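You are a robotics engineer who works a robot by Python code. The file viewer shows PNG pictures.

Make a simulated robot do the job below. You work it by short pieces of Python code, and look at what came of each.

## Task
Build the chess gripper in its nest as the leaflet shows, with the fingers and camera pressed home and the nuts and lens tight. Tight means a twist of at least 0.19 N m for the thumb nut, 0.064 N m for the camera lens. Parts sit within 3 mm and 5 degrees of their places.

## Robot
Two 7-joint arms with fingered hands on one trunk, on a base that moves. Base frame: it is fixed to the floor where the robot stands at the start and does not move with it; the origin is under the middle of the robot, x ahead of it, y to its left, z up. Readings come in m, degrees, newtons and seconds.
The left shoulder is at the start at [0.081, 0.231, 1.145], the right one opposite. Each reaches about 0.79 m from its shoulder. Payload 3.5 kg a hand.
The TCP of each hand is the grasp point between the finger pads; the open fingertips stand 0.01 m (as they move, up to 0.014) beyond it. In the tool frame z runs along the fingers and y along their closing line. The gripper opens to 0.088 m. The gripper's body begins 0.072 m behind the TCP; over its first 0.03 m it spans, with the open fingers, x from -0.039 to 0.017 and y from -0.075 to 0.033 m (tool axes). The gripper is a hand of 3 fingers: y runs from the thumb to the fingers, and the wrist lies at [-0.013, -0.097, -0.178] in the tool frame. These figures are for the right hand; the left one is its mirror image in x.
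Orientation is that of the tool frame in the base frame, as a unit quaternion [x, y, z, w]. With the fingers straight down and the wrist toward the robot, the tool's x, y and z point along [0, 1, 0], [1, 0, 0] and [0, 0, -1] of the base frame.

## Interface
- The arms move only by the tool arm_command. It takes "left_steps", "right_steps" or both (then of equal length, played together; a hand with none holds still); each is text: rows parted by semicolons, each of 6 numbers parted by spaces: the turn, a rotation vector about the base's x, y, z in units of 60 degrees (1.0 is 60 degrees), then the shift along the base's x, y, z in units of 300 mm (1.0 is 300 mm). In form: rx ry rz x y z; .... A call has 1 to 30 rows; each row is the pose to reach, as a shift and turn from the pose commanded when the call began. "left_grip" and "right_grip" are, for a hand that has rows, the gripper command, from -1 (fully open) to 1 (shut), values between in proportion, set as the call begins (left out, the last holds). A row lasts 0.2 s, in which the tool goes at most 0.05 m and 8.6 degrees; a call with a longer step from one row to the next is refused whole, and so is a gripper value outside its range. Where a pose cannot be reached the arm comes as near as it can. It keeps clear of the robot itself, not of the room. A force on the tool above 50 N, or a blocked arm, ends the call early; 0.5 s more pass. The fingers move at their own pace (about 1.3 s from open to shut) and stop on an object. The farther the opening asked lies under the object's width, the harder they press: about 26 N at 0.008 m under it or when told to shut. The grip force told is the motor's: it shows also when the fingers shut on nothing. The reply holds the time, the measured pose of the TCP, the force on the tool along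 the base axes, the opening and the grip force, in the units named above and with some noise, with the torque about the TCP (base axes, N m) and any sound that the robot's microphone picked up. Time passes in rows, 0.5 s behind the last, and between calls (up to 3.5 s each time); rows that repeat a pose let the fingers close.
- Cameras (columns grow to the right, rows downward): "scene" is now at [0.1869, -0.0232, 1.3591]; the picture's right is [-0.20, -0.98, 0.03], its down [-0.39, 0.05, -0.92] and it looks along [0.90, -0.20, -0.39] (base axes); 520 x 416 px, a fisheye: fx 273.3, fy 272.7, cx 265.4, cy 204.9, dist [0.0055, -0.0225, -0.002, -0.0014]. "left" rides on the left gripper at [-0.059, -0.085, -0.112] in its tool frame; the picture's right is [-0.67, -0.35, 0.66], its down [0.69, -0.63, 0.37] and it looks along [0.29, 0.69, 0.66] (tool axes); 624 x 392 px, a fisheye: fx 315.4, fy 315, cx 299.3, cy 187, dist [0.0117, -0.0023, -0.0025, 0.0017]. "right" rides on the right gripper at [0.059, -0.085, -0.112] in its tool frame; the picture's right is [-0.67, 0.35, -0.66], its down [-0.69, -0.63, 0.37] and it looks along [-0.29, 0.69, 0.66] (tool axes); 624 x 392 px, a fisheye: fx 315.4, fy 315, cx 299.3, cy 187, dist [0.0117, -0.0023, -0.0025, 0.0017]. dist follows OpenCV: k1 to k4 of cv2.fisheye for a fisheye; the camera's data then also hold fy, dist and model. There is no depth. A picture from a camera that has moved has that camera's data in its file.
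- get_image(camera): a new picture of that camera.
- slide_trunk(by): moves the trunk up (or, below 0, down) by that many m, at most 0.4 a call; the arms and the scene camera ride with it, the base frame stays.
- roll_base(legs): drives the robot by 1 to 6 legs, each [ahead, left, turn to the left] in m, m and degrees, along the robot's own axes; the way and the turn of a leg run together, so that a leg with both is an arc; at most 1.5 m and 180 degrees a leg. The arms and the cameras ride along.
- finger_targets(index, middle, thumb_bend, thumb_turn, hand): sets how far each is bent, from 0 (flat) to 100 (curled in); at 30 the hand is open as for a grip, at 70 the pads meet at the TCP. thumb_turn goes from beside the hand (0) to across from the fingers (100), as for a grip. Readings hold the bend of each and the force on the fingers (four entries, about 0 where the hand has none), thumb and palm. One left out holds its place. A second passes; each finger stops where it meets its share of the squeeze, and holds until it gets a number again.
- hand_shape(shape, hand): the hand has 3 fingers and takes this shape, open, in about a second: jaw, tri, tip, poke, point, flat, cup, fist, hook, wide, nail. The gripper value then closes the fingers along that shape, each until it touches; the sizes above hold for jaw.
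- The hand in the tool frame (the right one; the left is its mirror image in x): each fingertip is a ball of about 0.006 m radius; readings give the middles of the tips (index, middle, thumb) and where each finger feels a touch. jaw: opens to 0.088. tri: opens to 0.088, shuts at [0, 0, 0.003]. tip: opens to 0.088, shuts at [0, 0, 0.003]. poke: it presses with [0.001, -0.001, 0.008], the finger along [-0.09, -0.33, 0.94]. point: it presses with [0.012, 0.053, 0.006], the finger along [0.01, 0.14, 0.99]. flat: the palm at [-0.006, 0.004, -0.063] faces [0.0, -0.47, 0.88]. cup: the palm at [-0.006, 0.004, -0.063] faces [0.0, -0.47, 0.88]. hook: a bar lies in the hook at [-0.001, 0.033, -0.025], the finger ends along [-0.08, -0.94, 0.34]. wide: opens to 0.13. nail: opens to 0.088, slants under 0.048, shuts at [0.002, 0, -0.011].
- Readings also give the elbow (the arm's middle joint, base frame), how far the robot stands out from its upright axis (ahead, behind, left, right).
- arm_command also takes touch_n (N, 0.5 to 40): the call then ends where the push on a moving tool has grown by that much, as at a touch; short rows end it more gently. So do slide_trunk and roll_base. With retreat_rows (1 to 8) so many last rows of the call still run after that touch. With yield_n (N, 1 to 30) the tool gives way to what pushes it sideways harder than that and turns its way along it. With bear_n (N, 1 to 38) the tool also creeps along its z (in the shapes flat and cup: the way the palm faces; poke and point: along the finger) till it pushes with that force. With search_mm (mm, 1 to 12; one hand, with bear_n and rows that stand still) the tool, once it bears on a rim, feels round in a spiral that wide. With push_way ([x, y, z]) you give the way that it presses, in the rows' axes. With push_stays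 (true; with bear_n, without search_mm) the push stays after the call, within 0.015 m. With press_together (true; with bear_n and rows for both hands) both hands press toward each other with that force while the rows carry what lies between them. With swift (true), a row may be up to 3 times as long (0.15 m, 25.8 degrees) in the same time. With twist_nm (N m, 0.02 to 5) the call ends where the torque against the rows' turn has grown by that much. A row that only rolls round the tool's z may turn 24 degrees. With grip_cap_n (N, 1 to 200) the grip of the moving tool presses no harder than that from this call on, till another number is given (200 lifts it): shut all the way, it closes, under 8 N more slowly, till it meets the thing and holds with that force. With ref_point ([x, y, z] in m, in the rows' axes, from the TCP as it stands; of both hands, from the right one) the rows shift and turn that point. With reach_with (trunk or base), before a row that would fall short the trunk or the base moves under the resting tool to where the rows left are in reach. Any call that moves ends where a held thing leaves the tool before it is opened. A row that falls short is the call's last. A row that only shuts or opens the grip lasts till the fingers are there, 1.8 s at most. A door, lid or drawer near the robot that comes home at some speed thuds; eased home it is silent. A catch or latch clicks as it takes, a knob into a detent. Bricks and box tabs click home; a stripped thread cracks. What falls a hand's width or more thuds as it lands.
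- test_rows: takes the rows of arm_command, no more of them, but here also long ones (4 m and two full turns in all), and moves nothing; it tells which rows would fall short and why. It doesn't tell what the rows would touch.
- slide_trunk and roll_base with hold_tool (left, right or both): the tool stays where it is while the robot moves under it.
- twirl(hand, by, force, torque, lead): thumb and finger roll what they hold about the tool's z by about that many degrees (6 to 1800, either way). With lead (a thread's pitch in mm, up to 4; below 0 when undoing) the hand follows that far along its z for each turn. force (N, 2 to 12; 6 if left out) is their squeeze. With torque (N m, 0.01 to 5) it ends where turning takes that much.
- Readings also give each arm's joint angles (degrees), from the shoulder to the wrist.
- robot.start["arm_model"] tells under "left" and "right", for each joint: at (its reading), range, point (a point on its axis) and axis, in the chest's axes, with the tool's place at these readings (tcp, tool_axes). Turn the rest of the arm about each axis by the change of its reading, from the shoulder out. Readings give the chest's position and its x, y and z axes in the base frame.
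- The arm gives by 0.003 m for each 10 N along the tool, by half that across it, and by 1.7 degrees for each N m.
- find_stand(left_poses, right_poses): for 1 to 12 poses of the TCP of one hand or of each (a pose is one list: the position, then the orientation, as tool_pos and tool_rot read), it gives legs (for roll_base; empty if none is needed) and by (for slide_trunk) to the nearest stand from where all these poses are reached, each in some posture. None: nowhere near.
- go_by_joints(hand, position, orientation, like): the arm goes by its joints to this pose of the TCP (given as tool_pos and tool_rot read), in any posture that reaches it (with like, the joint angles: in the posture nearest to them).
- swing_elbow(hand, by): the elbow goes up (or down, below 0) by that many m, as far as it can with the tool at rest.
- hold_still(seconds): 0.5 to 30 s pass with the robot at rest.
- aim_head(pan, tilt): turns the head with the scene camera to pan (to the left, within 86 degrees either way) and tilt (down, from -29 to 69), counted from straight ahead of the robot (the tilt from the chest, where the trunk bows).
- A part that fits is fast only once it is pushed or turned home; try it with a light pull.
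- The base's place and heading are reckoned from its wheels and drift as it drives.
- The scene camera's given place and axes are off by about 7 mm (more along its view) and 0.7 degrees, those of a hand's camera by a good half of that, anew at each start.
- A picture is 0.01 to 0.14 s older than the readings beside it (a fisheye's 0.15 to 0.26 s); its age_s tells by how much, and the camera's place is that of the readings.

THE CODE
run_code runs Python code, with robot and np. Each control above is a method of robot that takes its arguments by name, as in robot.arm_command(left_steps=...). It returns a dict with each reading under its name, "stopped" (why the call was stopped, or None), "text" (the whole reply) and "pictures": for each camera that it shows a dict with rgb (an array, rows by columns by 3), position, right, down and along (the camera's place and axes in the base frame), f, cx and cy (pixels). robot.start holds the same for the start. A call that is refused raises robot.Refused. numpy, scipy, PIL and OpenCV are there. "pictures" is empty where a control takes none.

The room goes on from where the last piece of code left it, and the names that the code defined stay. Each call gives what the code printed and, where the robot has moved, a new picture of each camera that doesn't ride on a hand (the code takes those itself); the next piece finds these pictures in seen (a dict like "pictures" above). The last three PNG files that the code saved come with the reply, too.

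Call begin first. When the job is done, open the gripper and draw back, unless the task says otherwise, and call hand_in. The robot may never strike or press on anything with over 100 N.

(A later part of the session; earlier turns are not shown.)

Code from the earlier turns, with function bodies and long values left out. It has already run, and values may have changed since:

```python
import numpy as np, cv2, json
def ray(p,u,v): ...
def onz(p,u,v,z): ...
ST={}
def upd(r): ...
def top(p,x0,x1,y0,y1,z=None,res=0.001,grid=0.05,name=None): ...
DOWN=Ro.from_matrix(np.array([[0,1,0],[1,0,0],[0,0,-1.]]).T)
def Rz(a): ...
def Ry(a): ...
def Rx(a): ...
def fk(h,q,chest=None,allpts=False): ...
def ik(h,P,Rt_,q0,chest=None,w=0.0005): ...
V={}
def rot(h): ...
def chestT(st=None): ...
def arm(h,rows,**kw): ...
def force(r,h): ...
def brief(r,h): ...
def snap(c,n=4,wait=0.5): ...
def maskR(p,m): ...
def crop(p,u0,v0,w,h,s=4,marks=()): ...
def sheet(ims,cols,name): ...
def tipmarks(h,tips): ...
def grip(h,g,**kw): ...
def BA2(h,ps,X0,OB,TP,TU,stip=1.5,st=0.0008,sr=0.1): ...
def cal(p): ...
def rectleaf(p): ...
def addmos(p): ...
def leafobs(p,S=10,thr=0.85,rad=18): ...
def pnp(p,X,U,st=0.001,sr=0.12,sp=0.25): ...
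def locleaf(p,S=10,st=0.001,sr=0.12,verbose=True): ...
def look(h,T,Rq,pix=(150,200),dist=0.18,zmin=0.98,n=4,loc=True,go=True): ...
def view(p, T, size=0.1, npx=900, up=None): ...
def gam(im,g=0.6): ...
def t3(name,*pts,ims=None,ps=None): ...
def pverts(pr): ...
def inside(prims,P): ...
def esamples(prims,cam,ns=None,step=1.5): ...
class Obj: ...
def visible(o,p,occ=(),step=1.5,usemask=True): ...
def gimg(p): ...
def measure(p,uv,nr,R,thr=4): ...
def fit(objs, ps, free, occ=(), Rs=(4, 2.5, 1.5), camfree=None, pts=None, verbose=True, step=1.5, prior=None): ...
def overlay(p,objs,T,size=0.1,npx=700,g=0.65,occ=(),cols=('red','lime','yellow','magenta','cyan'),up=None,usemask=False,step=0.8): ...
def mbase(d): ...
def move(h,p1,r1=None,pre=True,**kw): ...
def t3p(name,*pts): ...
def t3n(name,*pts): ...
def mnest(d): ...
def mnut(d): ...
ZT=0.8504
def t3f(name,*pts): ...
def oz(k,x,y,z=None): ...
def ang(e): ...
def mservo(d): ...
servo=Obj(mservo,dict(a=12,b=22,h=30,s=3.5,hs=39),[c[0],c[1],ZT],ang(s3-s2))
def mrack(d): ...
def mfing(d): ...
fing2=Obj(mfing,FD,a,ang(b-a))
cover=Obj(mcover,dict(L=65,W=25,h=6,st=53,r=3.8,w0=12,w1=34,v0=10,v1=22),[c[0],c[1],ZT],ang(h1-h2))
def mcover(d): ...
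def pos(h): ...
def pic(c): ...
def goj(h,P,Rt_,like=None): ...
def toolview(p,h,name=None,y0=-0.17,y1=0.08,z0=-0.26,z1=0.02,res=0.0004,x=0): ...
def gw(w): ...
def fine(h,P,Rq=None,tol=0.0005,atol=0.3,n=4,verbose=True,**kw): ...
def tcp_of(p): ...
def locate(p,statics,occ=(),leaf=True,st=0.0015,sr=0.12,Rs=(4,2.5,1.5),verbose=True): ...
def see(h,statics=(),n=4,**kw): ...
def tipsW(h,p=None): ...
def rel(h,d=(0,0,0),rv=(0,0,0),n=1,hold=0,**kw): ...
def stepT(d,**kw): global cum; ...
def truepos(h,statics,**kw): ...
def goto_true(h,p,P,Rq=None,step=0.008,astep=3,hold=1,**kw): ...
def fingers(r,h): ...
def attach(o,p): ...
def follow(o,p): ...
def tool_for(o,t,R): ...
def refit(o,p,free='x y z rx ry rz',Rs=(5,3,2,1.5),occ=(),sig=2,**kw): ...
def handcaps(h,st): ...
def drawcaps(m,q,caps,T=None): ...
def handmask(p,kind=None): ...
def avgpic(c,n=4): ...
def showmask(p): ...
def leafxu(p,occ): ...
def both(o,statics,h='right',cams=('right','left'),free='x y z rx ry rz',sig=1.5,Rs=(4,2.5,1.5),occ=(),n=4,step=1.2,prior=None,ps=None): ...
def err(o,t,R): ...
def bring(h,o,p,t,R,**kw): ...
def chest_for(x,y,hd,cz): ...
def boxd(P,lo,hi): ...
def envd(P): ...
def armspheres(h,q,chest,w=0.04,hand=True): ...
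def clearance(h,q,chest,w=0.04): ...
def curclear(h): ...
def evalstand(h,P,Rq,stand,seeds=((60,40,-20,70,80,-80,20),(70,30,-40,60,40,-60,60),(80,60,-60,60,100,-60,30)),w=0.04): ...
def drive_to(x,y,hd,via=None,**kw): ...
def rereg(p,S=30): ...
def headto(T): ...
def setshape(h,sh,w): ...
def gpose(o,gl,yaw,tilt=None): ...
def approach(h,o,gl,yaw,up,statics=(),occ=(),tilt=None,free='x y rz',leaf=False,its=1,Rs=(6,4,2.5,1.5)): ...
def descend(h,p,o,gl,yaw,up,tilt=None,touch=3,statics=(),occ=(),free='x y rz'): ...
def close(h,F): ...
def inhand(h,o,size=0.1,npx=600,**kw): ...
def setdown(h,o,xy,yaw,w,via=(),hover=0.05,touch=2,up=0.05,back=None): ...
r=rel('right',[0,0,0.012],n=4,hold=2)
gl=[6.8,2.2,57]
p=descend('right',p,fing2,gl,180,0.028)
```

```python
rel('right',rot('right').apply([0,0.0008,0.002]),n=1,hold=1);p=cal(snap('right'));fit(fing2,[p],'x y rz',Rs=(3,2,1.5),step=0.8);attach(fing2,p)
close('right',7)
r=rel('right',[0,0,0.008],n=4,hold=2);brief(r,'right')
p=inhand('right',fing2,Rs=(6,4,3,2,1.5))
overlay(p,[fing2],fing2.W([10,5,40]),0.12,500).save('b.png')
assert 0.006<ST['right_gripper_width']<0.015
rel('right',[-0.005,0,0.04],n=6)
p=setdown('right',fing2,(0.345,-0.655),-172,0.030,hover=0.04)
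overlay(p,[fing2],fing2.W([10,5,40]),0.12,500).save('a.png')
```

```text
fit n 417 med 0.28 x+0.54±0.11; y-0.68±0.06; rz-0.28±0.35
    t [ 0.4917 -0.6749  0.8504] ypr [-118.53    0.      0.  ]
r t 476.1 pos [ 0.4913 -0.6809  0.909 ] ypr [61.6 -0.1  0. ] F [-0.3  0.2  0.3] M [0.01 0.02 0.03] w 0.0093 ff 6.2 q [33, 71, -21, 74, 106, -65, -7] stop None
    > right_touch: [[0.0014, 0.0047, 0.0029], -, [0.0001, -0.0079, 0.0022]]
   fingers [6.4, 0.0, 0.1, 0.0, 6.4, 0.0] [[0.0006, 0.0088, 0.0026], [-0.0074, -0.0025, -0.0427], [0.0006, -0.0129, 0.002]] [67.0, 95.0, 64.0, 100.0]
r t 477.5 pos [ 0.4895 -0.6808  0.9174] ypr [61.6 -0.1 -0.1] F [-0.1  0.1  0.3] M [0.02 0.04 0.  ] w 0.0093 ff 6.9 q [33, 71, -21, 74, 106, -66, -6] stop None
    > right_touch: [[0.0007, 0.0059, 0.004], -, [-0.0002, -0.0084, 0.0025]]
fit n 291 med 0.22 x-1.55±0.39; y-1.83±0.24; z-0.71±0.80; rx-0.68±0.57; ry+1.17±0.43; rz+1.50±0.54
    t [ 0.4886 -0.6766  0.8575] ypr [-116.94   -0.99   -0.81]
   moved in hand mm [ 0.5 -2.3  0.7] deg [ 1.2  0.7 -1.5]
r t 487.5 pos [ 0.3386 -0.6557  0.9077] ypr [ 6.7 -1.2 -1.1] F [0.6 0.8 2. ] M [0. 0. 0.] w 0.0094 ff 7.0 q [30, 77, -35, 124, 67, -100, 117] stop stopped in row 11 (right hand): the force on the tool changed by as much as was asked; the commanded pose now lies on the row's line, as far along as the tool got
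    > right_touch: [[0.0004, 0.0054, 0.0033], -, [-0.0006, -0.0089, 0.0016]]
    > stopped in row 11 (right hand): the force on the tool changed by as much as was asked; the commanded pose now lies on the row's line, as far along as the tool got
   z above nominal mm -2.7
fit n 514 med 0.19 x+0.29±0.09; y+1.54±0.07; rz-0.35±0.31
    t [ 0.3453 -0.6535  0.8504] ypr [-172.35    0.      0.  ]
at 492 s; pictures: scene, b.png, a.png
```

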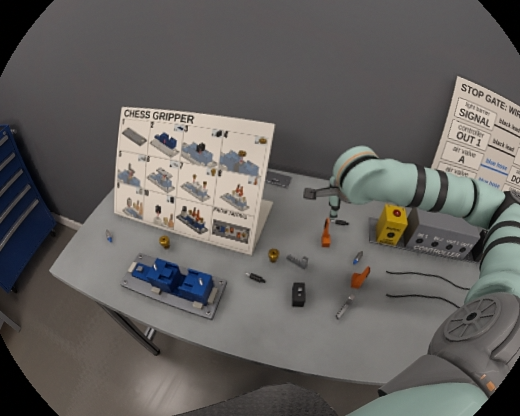

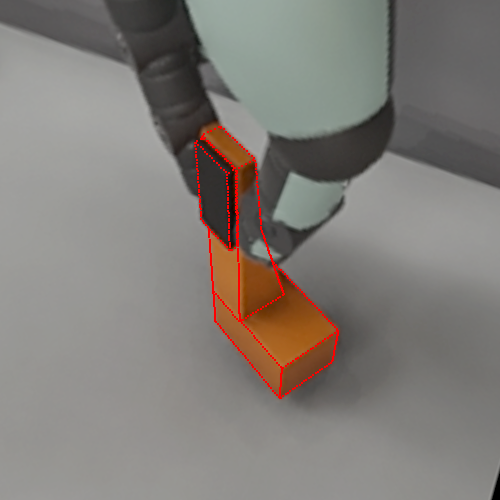

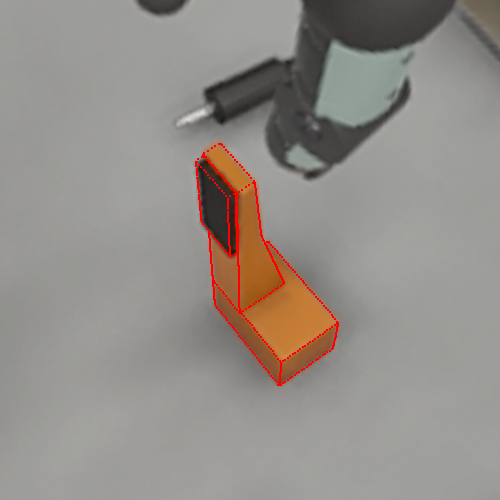

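```python
rel('right',[0,0,0.03],n=3)
upd(robot.hand_shape(shape='poke',hand='right'));print(ST['right_fingertips'],ST['right_bend'])
CV=[]
move('right',[0.46,-0.62,0.98],Rz(35)*DOWN,quiet=True)
for P,Rq in[([0.50,-0.57,0.92],Rz(35)*Ry(-15)*DOWN),([0.525,-0.53,0.90],Rz(35)*DOWN)]:
    q,e,a=ik('right',np.array(P),Rq,np.array(ST['right_joint angles']));print(np.round(q),e,clearance('right',q,chestT(),0))
    move('right',P,Rq,quiet=True,step=0.012,astep=3,touch_n=6);CV.append(cal(snap('right')));print(curclear('right'),ST['right_joint angles'])
CV=fit([cover],CV,['x y rz'],Rs=(5,3,2,1.5),camfree=(0.0006,0.05))
sheet([overlay(p,[cover],cover.W([25,0,3]),0.13,750,g=0.55,step=2) for p in CV],2,'a.png')
```

```text
[[0.0009, 0.0027, 0.002], [-0.0077, -0.0031, -0.0352], [0.0092, 0.0021, -0.032]] [70.0, 90.0, 100.0, 94.0]
[ 41.  64. -33.  85.  55. -52.  53.] 2.2984804519104718e-07 [(0.055, 'wall', 'knuckle'), (0.063, 'leaf', 'cam'), (0.08, 'ctrl', 'fore')]
[(0.059, 'wall', 'knuckle'), (0.061, 'leaf', 'cam'), (0.078, 'ctrl', 'fore')] [37.9, 60.7, -26.6, 86.4, 54.5, -56.0, 49.9]
[ 57.  50. -35.  57.  71. -66.  35.] 2.0744826107240653e-07 [(0.024, 'wall', 'knuckle'), (0.048, 'leaf', 'cam'), (0.077, 'rib', 'cam')]
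[(0.026, 'wall', 'knuckle'), (0.045, 'leaf', 'cam'), (0.075, 'rib', 'cam')] [56.4, 49.5, -33.2, 58.3, 70.1, -67.7, 36.1]
fit n 968 med 0.42 x-0.73±0.46; y+1.47±0.46; rz-0.40±0.09
    t [ 0.5351 -0.4679  0.8504] ypr [-95.59   0.     0.  ]
    cam [[0.2, 0.1, -1.2], [-0.2, -0.1, -0.8]]
at 504 s; pictures: scene, a.png
```

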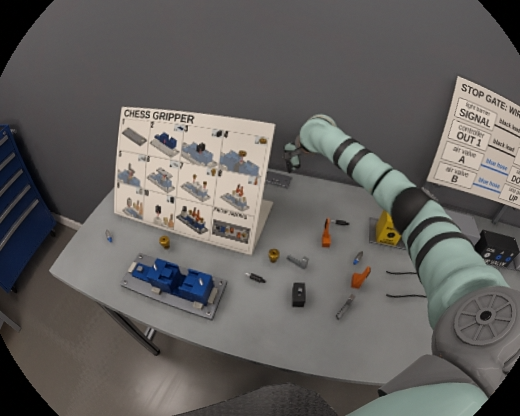

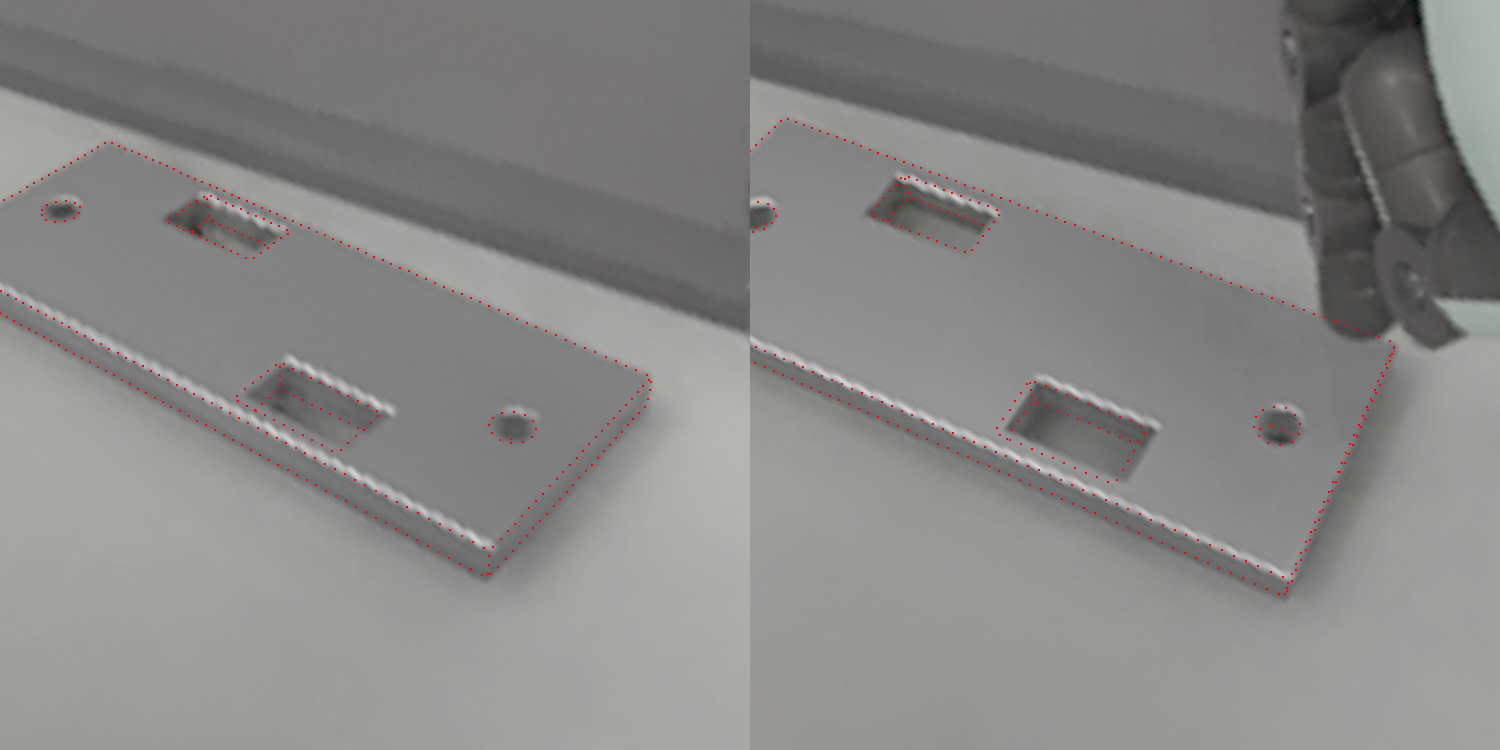

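```python
cover.d.update(w0=13,w1=35,v0=9.5,v1=21.3,r=3.3)
p=CV[1];t,R=tcp_of(p);tip=np.array(ST['right_fingertips'][0]);H=cover.W([53,0,6+5])
goto_true('right',p,H-R.apply(tip)+[0,0,0.006],step=0.006,touch_n=3)
r=rel('right',[0,0,-0.012],n=12,touch_n=2.5);brief(r,'right');fingers(r,'right');print('ball centre over table',(tipsW('right')[0][2]-ZT)*1000)
r=rel('right',[-0.008,-0.03,0],n=12,bear_n=3,push_way=[0,0,-1]);brief(r,'right')
p=cal(snap('right'));cover.t+=[-0.008,-0.03,0];cover.R=Rz(-4)*cover.R;fit(cover,[p],'x y rz',Rs=(8,6,4,2,1.5));print(np.round(cover.L(tipsW('right',p)[0]),1))
overlay(p,[cover],cover.W([25,0,3]),0.16,700,step=2).save('a.png')
```

```text
r t 507.1 pos [ 0.5324 -0.5219  0.8655] ypr [34.9 -0.1 -0.2] F [0.  0.  0.7] M [-0.02  0.02  0.02] w 0.0002 ff 0.2 q [56, 45, -34, 50, 67, -61, 31] stop stopped in row 6 (right hand): the force on the tool changed by as much as was asked; the commanded pose now lies on the row's line, as far along as the tool got
    > stopped in row 6 (right hand): the force on the tool changed by as much as was asked; the commanded pose now lies on the row's line, as far along as the tool got
   fingers [0.0, 0.0, 0.0, 0.0, 0.0, 0.1] [[0.0028, -0.0009, 0.0018], [-0.0079, -0.0035, -0.0403], [0.0054, -0.0035, -0.0345]] [71.0, 93.0, 100.0, 100.0]
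ball centre over table 13.28827385527942
r t 509.9 pos [ 0.523  -0.5522  0.8613] ypr [34.9 -0.1 -0.2] F [ 0.1 -0.   0. ] M [-0.   -0.02 -0.01] w 0.0002 ff 0.0 q [51, 50, -32, 59, 68, -62, 33] stop None
fit n 139 med 0.57 x+4.01±0.14; y-1.16±0.45; rz+0.24±0.19
    t [ 0.5311 -0.4991  0.8504] ypr [-99.35   0.     0.  ]
[54.1 -0.4 10.2]
at 510 s; pictures: scene, a.png
```

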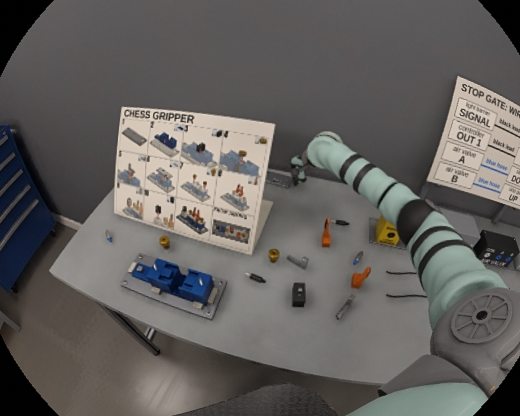

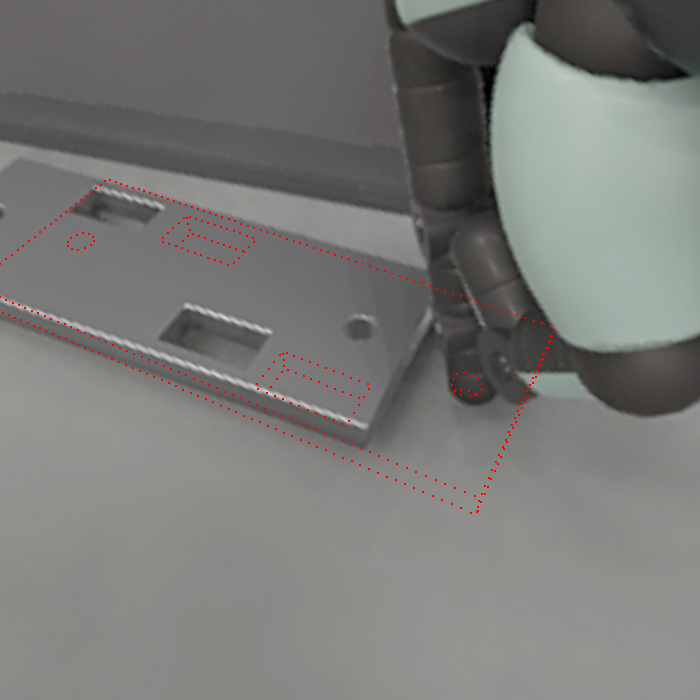

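```python
def press(h,F,d=(0,0,-1),step=0.0007,nmax=25,F0=None,verbose=True):
    d=np.array(d,float);log=[]
    for i in range(nmax):
        r=rel(h,d*step,n=1,hold=2);f=-(force(r,h)-(0 if F0 is None else F0))@d;log.append(round(f,1))
        if f>=F or r['stopped']: break
    if verbose: print('press',log);brief(r,h)
    return r
rel('right',[0,0,0.012],n=3)
cover.t=np.array([0.5351,-0.4679,ZT]);cover.R=Rz(-95.59)
p=cal(snap('right'));fit(cover,[p],'x y rz',Rs=(6,4,2,1.5));t,R=tcp_of(p);tip=np.array(ST['right_fingertips'][0]);H=cover.W([53,0,11])
goto_true('right',p,H-R.apply(tip)+[0,0,0.004],step=0.006)
r=press('right',4.5);fingers(r,'right');p=cal(snap('right'));fit(cover,[p],'x y rz',Rs=(6,4,2,1.5));print(np.round(cover.L(tipsW('right',p)[0]),1))
r=rel('right',[-0.003,-0.012,0],n=6,hold=2);brief(r,'right')
p=cal(snap('right'));cover.t+=[-0.002,-0.012,0];fit(cover,[p],'x y rz',Rs=(8,6,4,2,1.5));print(np.round(cover.L(tipsW('right',p)[0]),1))
overlay(p,[cover],cover.W([25,0,3]),0.16,700,step=2).save('a.png')
```

```text
fit n 430 med 0.62 x+0.34±0.06; y-1.80±0.15; rz-0.24±0.10
    t [ 0.5354 -0.4697  0.8504] ypr [-95.83   0.     0.  ]
press [np.float64(-0.1), np.float64(0.1), np.float64(1.9), np.float64(3.3), np.float64(4.6)]
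r t 516.9 pos [ 0.5315 -0.5234  0.8672] ypr [35.1 -0.2 -0.2] F [1.1 0.  4.6] M [ 0.01 -0.01 -0.01] w 0.0002 ff 0.0 q [57, 45, -33, 50, 67, -61, 30] stop None
    > right_touch: [[0.0041, 0.0032, 0.0089], -, -]
   fingers [5.2, 0.1, 0.0, 0.0, 0.0, 0.1] [[0.0022, -0.0004, 0.0029], [-0.0079, -0.0035, -0.0403], [0.0054, -0.0035, -0.0345]] [71.0, 93.0, 100.0, 100.0]
fit n 424 med 0.47 x-0.41±0.05; y-1.99±0.08; rz-0.00±0.08
    t [ 0.535  -0.4717  0.8504] ypr [-95.83   0.     0.  ]
[50.1  0.6 13.3]
r t 519.1 pos [ 0.5293 -0.5335  0.8669] ypr [35.1 -0.2 -0.2] F [0.4 1.5 3.2] M [ 0.01 -0.01  0.01] w 0.0002 ff 0.1 q [54, 47, -33, 54, 67, -62, 32] stop None
    > right_touch: [[0.0024, 0.0021, 0.008], -, -]
fit n 269 med 0.83 x+2.34±0.09; y+1.66±0.56; rz-0.46±0.10
    t [ 0.5354 -0.482   0.8504] ypr [-96.29   0.     0.  ]
[51.1 -1.4 15.3]
at 520 s; pictures: scene, a.png
```

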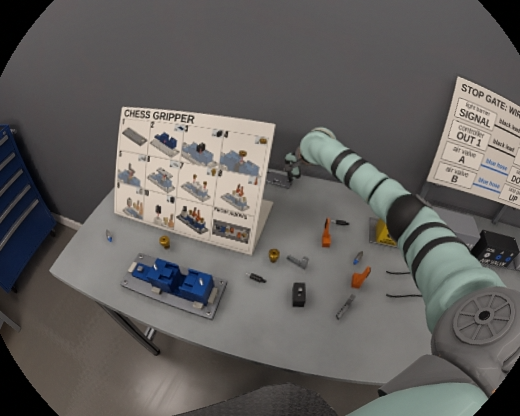

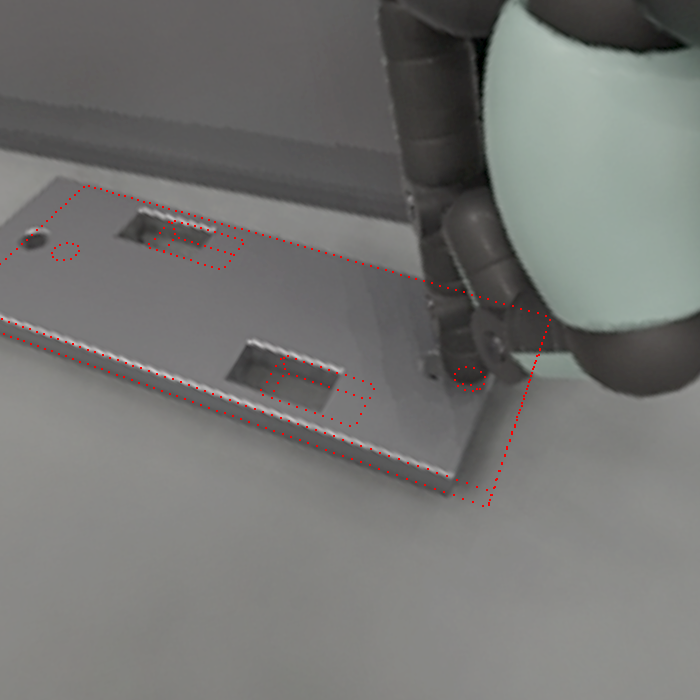

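```python
rel('right',[0,0,0.012],n=3)
cover.t=np.array([0.5351,-0.4679,ZT]);cover.R=Rz(-95.59)
Rq=Rz(40)*Ry(-8)*DOWN
H=cover.W([25,-15.4,24]);P=H-Rq.apply(tip)
q,e,a=ik('right',P-[0,0,0.015],Rq,np.array(ST['right_joint angles']));print(np.round(q),e,clearance('right',q,chestT(),0))
move('right',P,Rq,quiet=True,step=0.008,astep=2,touch_n=5)
p=cal(snap('right'));fit(cover,[p],'x y rz',Rs=(6,4,2,1.5));t,R=tcp_of(p);tip=np.array(ST['right_fingertips'][0])
goto_true('right',p,cover.W([25,-15.4,15])-R.apply(tip),step=0.006,touch_n=3)
r=press('right',1.5,step=0.001);fingers(r,'right');p=cal(snap('right'));fit(cover,[p],'x y rz',Rs=(4,2,1.5));print(np.round(cover.L(tipsW('right',p)[0]),1),curclear('right'))
im=overlay(p,[cover],cover.W([25,0,3]),0.14,700,step=2)
d=np.array([-0.48,-0.877,0])
r=rel('right',d*0.015,n=8,hold=2,touch_n=8);brief(r,'right')
p=cal(snap('right'));cover.t+=d*0.010
sheet([im,overlay(p,[cover],cover.W([25,0,3]),0.14,700,step=2)],2,'a.png')
```

```text
[ 55.  47. -39.  56.  64. -49.  31.] 2.3803603630380089e-07 [(0.034, 'wall', 'knuckle'), (0.054, 'leaf', 'cam'), (0.059, 'rib', 'cam')]
fit n 354 med 0.36 x+0.51±0.06; y-5.56±0.13; rz-0.36±0.09
    t [ 0.5356 -0.4735  0.8504] ypr [-95.95   0.     0.  ]
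press [np.float64(-0.1), np.float64(0.4), np.float64(1.4), np.float64(0.6), np.float64(-0.2), np.float64(0.4), np.float64(1.5)]
r t 529.5 pos [ 0.5183 -0.4997  0.8613] ypr [39.9 -7.9  0. ] F [-0.8  0.5  1.5] M [ 0.02 -0.05  0.  ] w 0.0002 ff 0.0 q [51, 45, -33, 58, 60, -52, 30] stop None
    > right_touch: [[0.0024, -0.0002, 0.0034], -, -]
   fingers [2.0, 0.0, 0.0, 0.0, 0.0, 0.1] [[0.002, -0.0001, 0.0028], [-0.0079, -0.0035, -0.0403], [0.0054, -0.0035, -0.0345]] [71.0, 93.0, 100.0, 100.0]
fit n 285 med 0.55 x+0.42±0.07; y-0.01±0.17; rz+0.26±0.11
    t [ 0.536  -0.4735  0.8504] ypr [-95.7   0.    0. ]
[ 27.3 -18.    7.9] [(0.036, 'wall', 'knuckle'), (0.053, 'leaf', 'cam'), (0.065, 'rib', 'cam')]
r t 532.2 pos [ 0.5096 -0.5135  0.8613] ypr [39.8 -7.9 -0.1] F [0.4 0.5 0.3] M [ 0.    0.01 -0.04] w 0.0002 ff 0.1 q [48, 48, -32, 64, 60, -53, 33] stop None
    > right_touch: [[0.002, 0.0008, 0.0026], -, -]
at 533 s; pictures: scene, a.png
```

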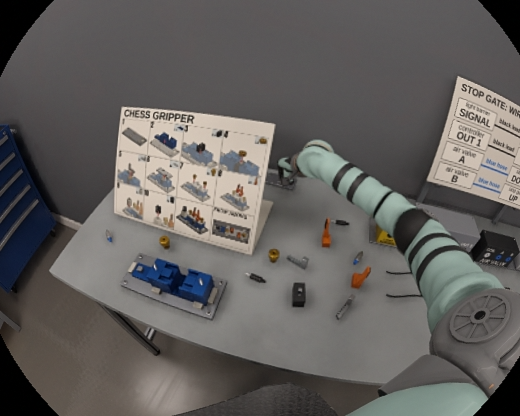

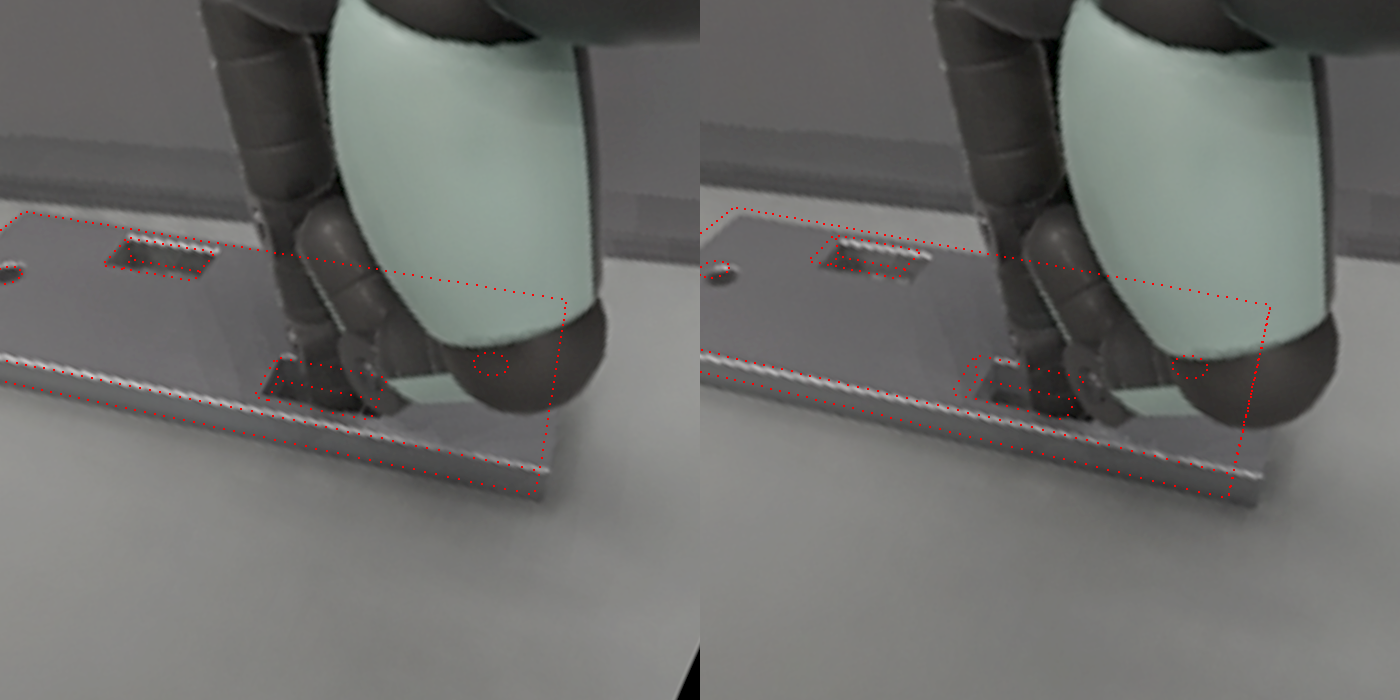

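```python
ims=[]
for dd,L in[(d,0.075),(np.array([-0.1,-0.995,0]),0.07)]:
    r=rel('right',dd*L,n=20,hold=2,touch_n=8);brief(r,'right')
    p=cal(snap('right'));ims.append(top(p,0.40,0.60,-0.74,-0.44,z=ZT+0.006,res=0.0004))
r=rel('right',[0.001,0.002,0.03],n=6)
move('right',[0.48,-0.68,0.95],Rz(20)*DOWN,quiet=True)
p=cal(snap('right'));top(p,0.40,0.60,-0.74,-0.50,z=ZT+0.006,res=0.0003,grid=0.02,name='a.png')
```

```text
r t 537.6 pos [ 0.4731 -0.5791  0.8613] ypr [39.8 -7.9 -0.1] F [ 0.4  0.1 -0.3] M [ 0.01 -0.07  0.02] w 0.0002 ff 0.0 q [34, 58, -28, 84, 60, -55, 41] stop None
    > right_touch: [[0.0012, 0.0021, 0.0038], -, -]
r t 542.8 pos [ 0.4695 -0.6495  0.8598] ypr [39.8 -7.9 -0.1] F [0.  0.4 0.8] M [-0.02  0.03  0.  ] w 0.0002 ff 0.1 q [24, 68, -25, 89, 64, -47, 37] stop None
    > right_touch: [[-0.0002, 0.002, 0.0024], -, -]
at 547 s; pictures: scene, a.png
```

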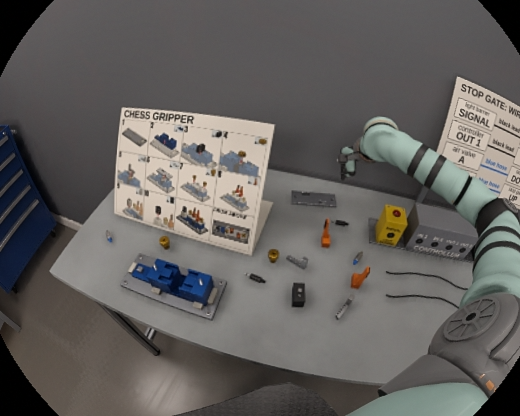

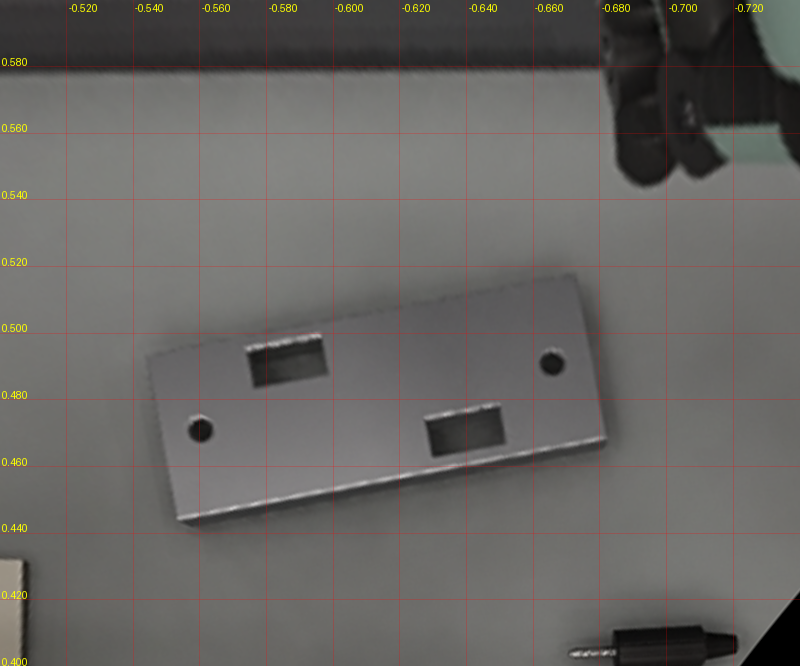

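```python
cover.t=np.array([0.481,-0.613,ZT]);cover.R=Rz(-79.2);cover.d.update(r=3.6)
fit(cover,[p],'x y rz',Rs=(3,2,1.5))
setshape('right','jaw',0.062)
p=approach('right',cover,[0,0,7.5],90,0.03,Rs=(4,2.5,1.5))
G,Rg=gpose(cover,[0,0,7.5],90);G=G-Rg.apply([-0.001,0,0]);goto_true('right',p,G+[0,0,0.005],Rg)
p=cal(snap('right'));fit(cover,[p],'x y rz',Rs=(3,2,1.5));print(np.round(cover.L(tipsW('right',p)),1).tolist())
r=press('right',3);fingers(r,'right')
p=cal(snap('right'));fit(cover,[p],'x y rz',Rs=(3,2,1.5));print(np.round(cover.L(tipsW('right',p)),1).tolist());attach(cover,p)
overlay(p,[cover],cover.W([0,0,10]),0.14,700,step=2).save('a.png')
```

```text
fit n 414 med 0.41 x-0.40±0.06; y+0.05±0.11; rz-0.04±0.09
    t [ 0.4806 -0.613   0.8504] ypr [-79.24   0.     0.  ]
fit n 569 med 0.65 x-0.71±0.05; y-1.12±0.07; rz-0.14±0.07
    t [ 0.4799 -0.6141  0.8504] ypr [-79.39   0.     0.  ]
fit n 282 med 0.5 x-0.45±0.06; y-0.46±0.10; rz+0.11±0.09
    t [ 0.4794 -0.6145  0.8504] ypr [-79.28   0.     0.  ]
[[-8.2, 38.5, 10.5], [6.2, 38.8, 10.7], [-3.3, -36.0, 12.2]]
press [np.float64(-0.2), np.float64(0.2), np.float64(-0.4), np.float64(-0.2), np.float64(-0.2), np.float64(0.3), np.float64(0.0), np.float64(-0.4), np.float64(1.3), np.float64(2.8), np.float64(5.1)]
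r t 560.2 pos [ 0.4807 -0.6117  0.8602] ypr [10.6 -0.1  0.1] F [-0.2 -0.4  5.1] M [-0.02 -0.21 -0.03] w 0.0607 ff 0.1 q [40, 59, -34, 83, 58, -78, 80] stop None
    > right_touch: [-, [-0.0077, 0.0376, 0.0092], -]
   fingers [0.0, 5.1, 0.0, 0.1, 0.1, 0.0] [[0.0054, 0.0373, 0.0031], [-0.009, 0.0376, 0.0028], [0.0007, -0.0372, 0.0019]] [42.0, 42.0, 42.0, 99.0]
fit n 286 med 0.54 x+1.85±0.06; y-0.85±0.10; rz-0.00±0.08
    t [ 0.4813 -0.6154  0.8504] ypr [-79.28   0.     0.  ]
[[-8.3, 38.2, 6.3], [6.1, 38.5, 6.5], [-3.5, -36.3, 7.5]]
at 561 s; pictures: scene, a.png
```

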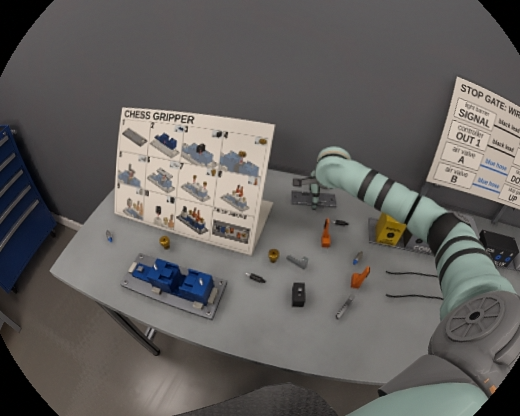

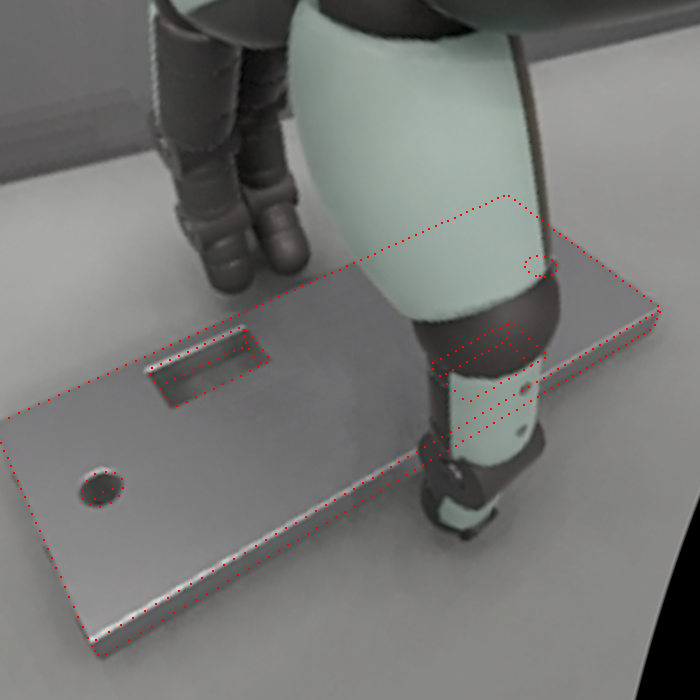

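```python
xa=rot('right').apply([1,0,0])
rel('right',[0,0,0.003],n=2)
rel('right',cover.R.apply([0.002,-0.0005,0]),xa*-1.2,n=2,hold=1)
r=press('right',4,step=0.0006);fingers(r,'right')
p=cal(snap('right'));fit(cover,[p],'x y rz',Rs=(3,2,1.5));attach(cover,p)
r=arm('right',[np.zeros(6)]*6,grip=1,grip_cap_n=9,bear_n=3);brief(r,'right');fingers(r,'right')
r=rel('right',[0,0,0.007],n=4,hold=3);brief(r,'right');fingers(r,'right')
p=inhand('right',cover,Rs=(5,3,2,1.5));print(np.round(cover.L(tipsW('right',p)),1).tolist())
overlay(p,[cover],cover.W([0,0,10]),0.14,700,step=2).save('a.png')
```

```text
press [np.float64(-0.1), np.float64(-0.1), np.float64(0.6), np.float64(1.0), np.float64(3.2), np.float64(3.3), np.float64(5.2)]
r t 567.1 pos [ 0.4798 -0.6143  0.8591] ypr [10.3 -0.9  0.5] F [0.7 0.4 5.2] M [ 0.01  0.22 -0.03] w 0.0612 ff 0.1 q [39, 59, -33, 84, 57, -78, 81] stop None
    > right_touch: [-, -, [0.0031, -0.0426, 0.0084]]
   fingers [0.0, 0.1, 0.0, 0.1, 5.0, 0.0] [[0.0054, 0.0373, 0.0031], [-0.0091, 0.0372, 0.0029], [0.0003, -0.038, 0.0025]] [42.0, 42.0, 42.0, 99.0]
fit n 239 med 0.47 x-0.38±0.08; y+0.60±0.11; rz-0.62±0.10
    t [ 0.4809 -0.6148  0.8504] ypr [-79.9   0.    0. ]
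r t 569.9 pos [ 0.4797 -0.6147  0.8593] ypr [10.3 -0.9  0.3] F [-0.7 -0.5  3. ] M [-0.    0.16  0.05] w 0.0444 ff 9.2 q [39, 59, -33, 84, 57, -78, 81] stop None
    > right_touch: [[0.0054, 0.0219, 0.0024], [-0.009, 0.0232, 0.0035], [0.0009, -0.0295, 0.0052]]
   fingers [5.2, 3.0, 0.0, 0.0, 12.5, 0.0] [[0.0052, 0.0257, 0.0024], [-0.0088, 0.0271, 0.0036], [-0.0003, -0.0324, 0.0022]] [52.0, 51.0, 50.0, 100.0]
r t 571.3 pos [ 0.4817 -0.6149  0.8644] ypr [10.3 -1.   0.3] F [-0.1  0.  -1.1] M [ 0.    0.01 -0.03] w 0.0447 ff 8.6 q [39, 60, -33, 84, 57, -78, 81] stop None
    > right_touch: [[0.0059, 0.0219, 0.0029], [-0.0087, 0.0231, 0.003], [-0.0002, -0.0277, 0.0023]]
   fingers [5.3, 3.2, 0.1, 0.0, 8.4, 0.1] [[0.0052, 0.0257, 0.0024], [-0.0088, 0.0271, 0.0036], [-0.0003, -0.0324, 0.0022]] [52.0, 51.0, 50.0, 100.0]
fit n 322 med 0.15 x+0.39±0.41; y+0.34±0.11; z+1.51±0.56; rx+0.62±0.52; ry-1.77±0.79; rz+1.00±0.30
    t [ 0.4829 -0.6155  0.8582] ypr [-78.82   0.2    2.17]
   moved in hand mm [ 0.3  0.5 -1.5] deg [-1.9  0.3 -1. ]
[[-5.4, 25.5, 4.6], [8.6, 26.7, 3.4], [-0.8, -32.6, 6.0]]
at 572 s; pictures: scene, a.png
```

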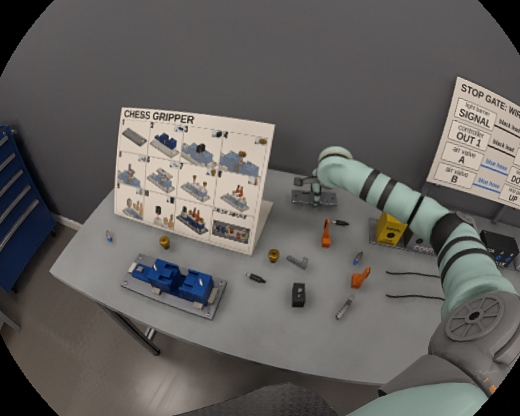

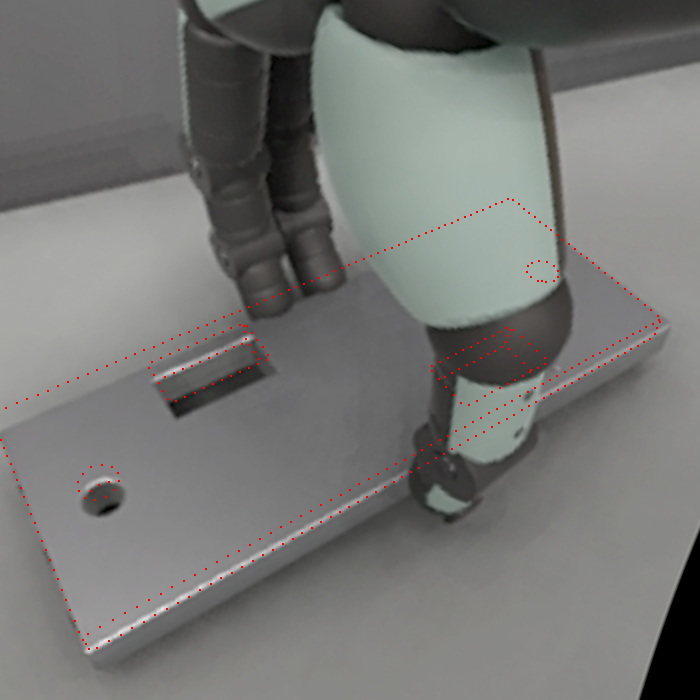

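```python
p1=cal(snap('right'))
for i in range(2):
    r=upd(robot.hold_still(seconds=10));brief(r,'right')
rel('right',[0.02,0,0],n=2);rel('right',[-0.02,0,0],n=2);r=rel('right',[0,0,0],hold=3);brief(r,'right')
p2=cal(snap('right'))
sheet([gam(crop(q,100,100,220,220,3)) for q in(p1,p2)],2,'a.png')
r=press('right',1.5,step=0.001)
grip('right',gw(0.062),grip_cap_n=200);rel('right',[0,0,0.05],n=6)
p=cal(snap('right'));cover.t=np.array([0.481,-0.615,ZT]);cover.R=Rz(-79.5);fit(cover,[p],'x y rz',Rs=(3,2,1.5))
```

```text
r t 582.3 pos [ 0.4817 -0.6149  0.8643] ypr [10.3 -1.   0.3] F [-0.  -0.1 -1.3] M [ 0.02 -0.05  0.04] w 0.0439 ff 9.3 q [39, 60, -33, 84, 57, -78, 81] stop None
    > right_touch: [[0.0055, 0.0221, 0.0038], [-0.0087, 0.0238, 0.0027], [0.0005, -0.0282, 0.0017]]
r t 592.3 pos [ 0.4817 -0.6149  0.8643] ypr [10.3 -1.   0.3] F [ 0.  -0.1 -1.2] M [-0.02 -0.03  0.03] w 0.0439 ff 9.0 q [39, 60, -33, 84, 57, -78, 81] stop None
    > right_touch: [[0.0047, 0.0215, 0.0035], [-0.0093, 0.0224, 0.0034], [-0.0005, -0.0286, 0.0018]]
r t 594.8 pos [ 0.4808 -0.6146  0.8648] ypr [10.3 -1.1  0.2] F [-0.2 -0.1 -1.1] M [-0.01  0.05 -0.05] w 0.0434 ff 9.6 q [39, 60, -33, 85, 57, -79, 82] stop None
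    > right_touch: [[0.0051, 0.0227, 0.0029], [-0.0093, 0.0233, 0.0043], [-0.0005, -0.0274, 0.0029]]
press [np.float64(-1.5), np.float64(-1.8), np.float64(-1.3), np.float64(-1.4), np.float64(-0.7), np.float64(0.2), np.float64(2.5)]
r t 600.2 pos [ 0.4814 -0.6146  0.8596] ypr [10.2 -1.2  0.3] F [ 1.2 -0.4  2.5] M [ 0.02  0.05 -0.02] w 0.0429 ff 9.4 q [39, 59, -33, 84, 56, -78, 81] stop None
    > right_touch: [[0.0044, 0.022, 0.0046], [-0.009, 0.0228, 0.0032], [-0.0002, -0.0291, 0.0034]]
fit n 172 med 0.41 x-0.95±0.11; y+0.18±0.11; rz-0.34±0.13
    t [ 0.48   -0.6148  0.8504] ypr [-79.84   0.     0.  ]
at 604 s; pictures: scene, a.png
```

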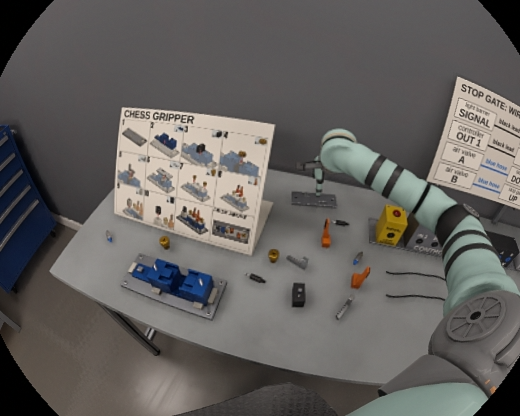

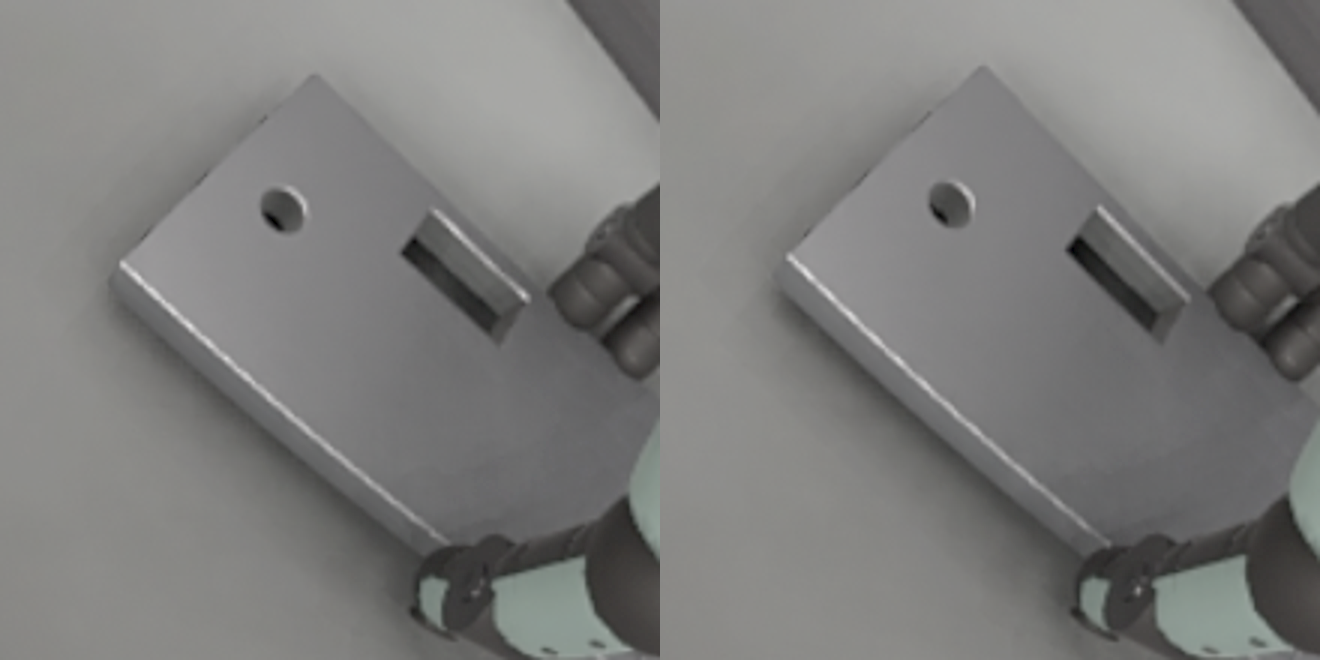

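```python
move('right',[0.40,-0.66,1.02],Rz(25)*DOWN,quiet=True)
r4,r5=cal(V['r4']),cal(V['r5'])
print('rib foot',onz(r4,262/2,216/2,ZT+0.002),onz(r5,127/2,244/2,ZT+0.002),'2nd rib',onz(r5,169/2,29/2,ZT+0.002))
for p_,uv in[(r4,(267,68)),(r5,(138,80)),(r5,(148,10))]:
    d_=ray(p_,uv[0]/2,uv[1]/2);print('rib edge',p_['position']+d_*(-0.424-p_['position'][1])/d_[1])
print('pinion',onz(r5,279/2,171/2,ZT+0.008),onz(r4,390/2,138/2,ZT+0.008),'lens',onz(r5,279/2,90/2,ZT),onz(r4,387/2,56/2,ZT),'cam',onz(r5,274/2,18/2,ZT))
seedsL=((60,40,-20,70,80,-80,20),(50,10,-20,60,60,-60,20),(40,0,10,60,0,-60,0),(50,20,-40,60,40,-60,60),(60,15,0,40,90,-70,-20),(60,15,20,40,30,-70,-20))
tg={'pin':([0.535,-0.32,0.862],Rz(-70)*DOWN),'pin2':([0.535,-0.32,0.862],Rz(-78)*Rx(-8)*DOWN),'pin3':([0.535,-0.32,0.862],Rz(-78)*Rx(8)*DOWN),'lens':([0.535,-0.21,0.875],Rz(-70)*DOWN),'cam':([0.535,-0.085,0.88],Rz(-70)*DOWN),'stage':([0.10,-0.12,0.87],Rz(-110)*DOWN)}
for stand in[(0.18,0.27,-90,1.17),(0.15,0.27,-75,1.17),(0.22,0.30,-75,1.20)]:
    print(stand)
    for k,(P,Rq) in tg.items():
        b=evalstand('left',P,Rq,stand,seedsL,w=0.04);print('   ',k,b[1:] if b else None, np.round(fk('left',b[1],chest_for(*stand),True)[2][3],2) if b else '')
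```

```text
rib foot [ 0.4241 -0.4214  0.8524] [ 0.4236 -0.4226  0.8524] 2nd rib [ 0.4265 -0.1664  0.8524]
rib edge [ 0.3834 -0.424   0.9919]
rib edge [ 0.3922 -0.424   0.9635]
rib edge [ 0.3816 -0.424   0.9996]
pinion [ 0.5349 -0.3188  0.8584] [ 0.5356 -0.3186  0.8584] lens [ 0.5436 -0.1927  0.8504] [ 0.5426 -0.1955  0.8504] cam [ 0.5384 -0.0559  0.8504]
(0.18, 0.27, -90, 1.17)
    pin (array([ 38.,   9.,  22.,  87.,  24., -98.,  36.]), [(0.021, 'wall', 'knuckle'), (0.024, 'rib', 'fore'), (0.026, 'table', 'upper')]) [0.45 0.03 0.93]
    pin2 (array([ 38.,  10.,  27.,  86.,  37., -98.,  27.]), [(-0.014, 'wall', 'wrist'), (0.027, 'table', 'upper'), (0.052, 'rib', 'cam')]) [0.46 0.03 0.93]
    pin3 (array([ 37.,  12.,  17.,  87.,  25., -98.,  30.]), [(0.019, 'rib', 'fore'), (0.027, 'table', 'upper'), (0.029, 'wall', 'knuckle')]) [0.47 0.04 0.93]
    lens (array([  25.,    1.,   26.,  116.,   32., -115.,   36.]), [(0.006, 'rib', 'cam'), (0.021, 'wall', 'knuckle'), (0.042, 'table', 'fore')]) [0.43 0.1  0.89]
    cam (array([   2.,    7.,   20.,  140.,   50., -125.,   51.]), [(0.021, 'wall', 'knuckle'), (0.083, 'table', 'palm'), (0.093, 'leaf', 'cam')]) [0.47 0.22 0.87]
    stage (array([  37.,    1.,  -49.,  109.,   40., -121.,   83.]), [(0.026, 'table', 'upper'), (0.058, 'leaf', 'fore'), (0.111, 'rib', 'fore')]) [0.38 0.06 0.91]
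(0.15, 0.27, -75, 1.17)
    pin (array([ 52.,   6.,  10.,  64.,  22., -85.,  33.]), [(0.021, 'wall', 'knuckle'), (0.025, 'rib', 'fore'), (0.065, 'table', 'palm')]) [0.45 0.05 0.97]
    pin2 (array([ 51.,  21.,  -7.,  63.,  49., -79.,  33.]), [(-0.014, 'wall', 'wrist'), (0.052, 'rib', 'cam'), (0.062, 'table', 'palm')]) [0.52 0.07 0.99]
    pin3 (array([ 53.,  20., -15.,  64.,  37., -84.,  39.]), [(0.021, 'wall', 'upper'), (0.029, 'rib', 'fore'), (0.063, 'table', 'palm')]) [0.51 0.06 0.99]
    lens (array([  33.,   11.,    4.,   99.,   38., -107.,   45.]), [(0.006, 'rib', 'cam'), (0.021, 'wall', 'knuckle'), (0.072, 'table', 'fore')]) [0.48 0.13 0.91]
    cam (array([  17.,   -1.,   15.,  126.,   42., -122.,   37.]), [(0.021, 'wall', 'knuckle'), (0.083, 'table', 'palm'), (0.093, 'leaf', 'cam')]) [0.41 0.21 0.87]
    stage (array([  64.,    8.,  -71.,  102.,   56., -101.,   94.]), [(0.038, 'leaf', 'fore'), (0.073, 'table', 'palm'), (0.099, 'rib', 'fore')]) [0.43 0.02 1.01]
(0.22, 0.3, -75, 1.2)
    pin (array([ 58.,   6.,  -5.,  47.,  20., -73.,  44.]), [(0.021, 'wall', 'knuckle'), (0.039, 'rib', 'fore'), (0.065, 'table', 'palm')]) [0.51 0.06 1.04]
    pin2 (array([ 56.,  10.,  -6.,  48.,  36., -69.,  31.]), [(-0.014, 'wall', 'wrist'), (0.052, 'rib', 'cam'), (0.062, 'table', 'palm')]) [0.53 0.07 1.03]
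    pin3 (array([ 59.,  -2.,  11.,  46.,   4., -71.,  26.]), [(0.022, 'rib', 'fore'), (0.029, 'wall', 'knuckle'), (0.063, 'leaf', 'fore')]) [0.48 0.06 1.04]
    lens (array([ 35.,  10.,  -9.,  90.,  31., -99.,  54.]), [(-0.002, 'wall', 'upper'), (0.006, 'rib', 'cam'), (0.075, 'leaf', 'wrist')]) [0.54 0.16 0.95]
    cam (array([  15.,    8.,   -7.,  120.,   36., -113.,   55.]), [(0.014, 'wall', 'upper'), (0.083, 'table', 'palm'), (0.093, 'leaf', 'cam')]) [0.52 0.25 0.91]
    stage (array([ 77.,  -4., -82.,  78.,  56., -81.,  94.]), [(0.054, 'leaf', 'fore'), (0.067, 'wall', 'upper'), (0.073, 'table', 'palm')]) [0.42 0.03 1.09]
at 606 s; pictures: scene
```

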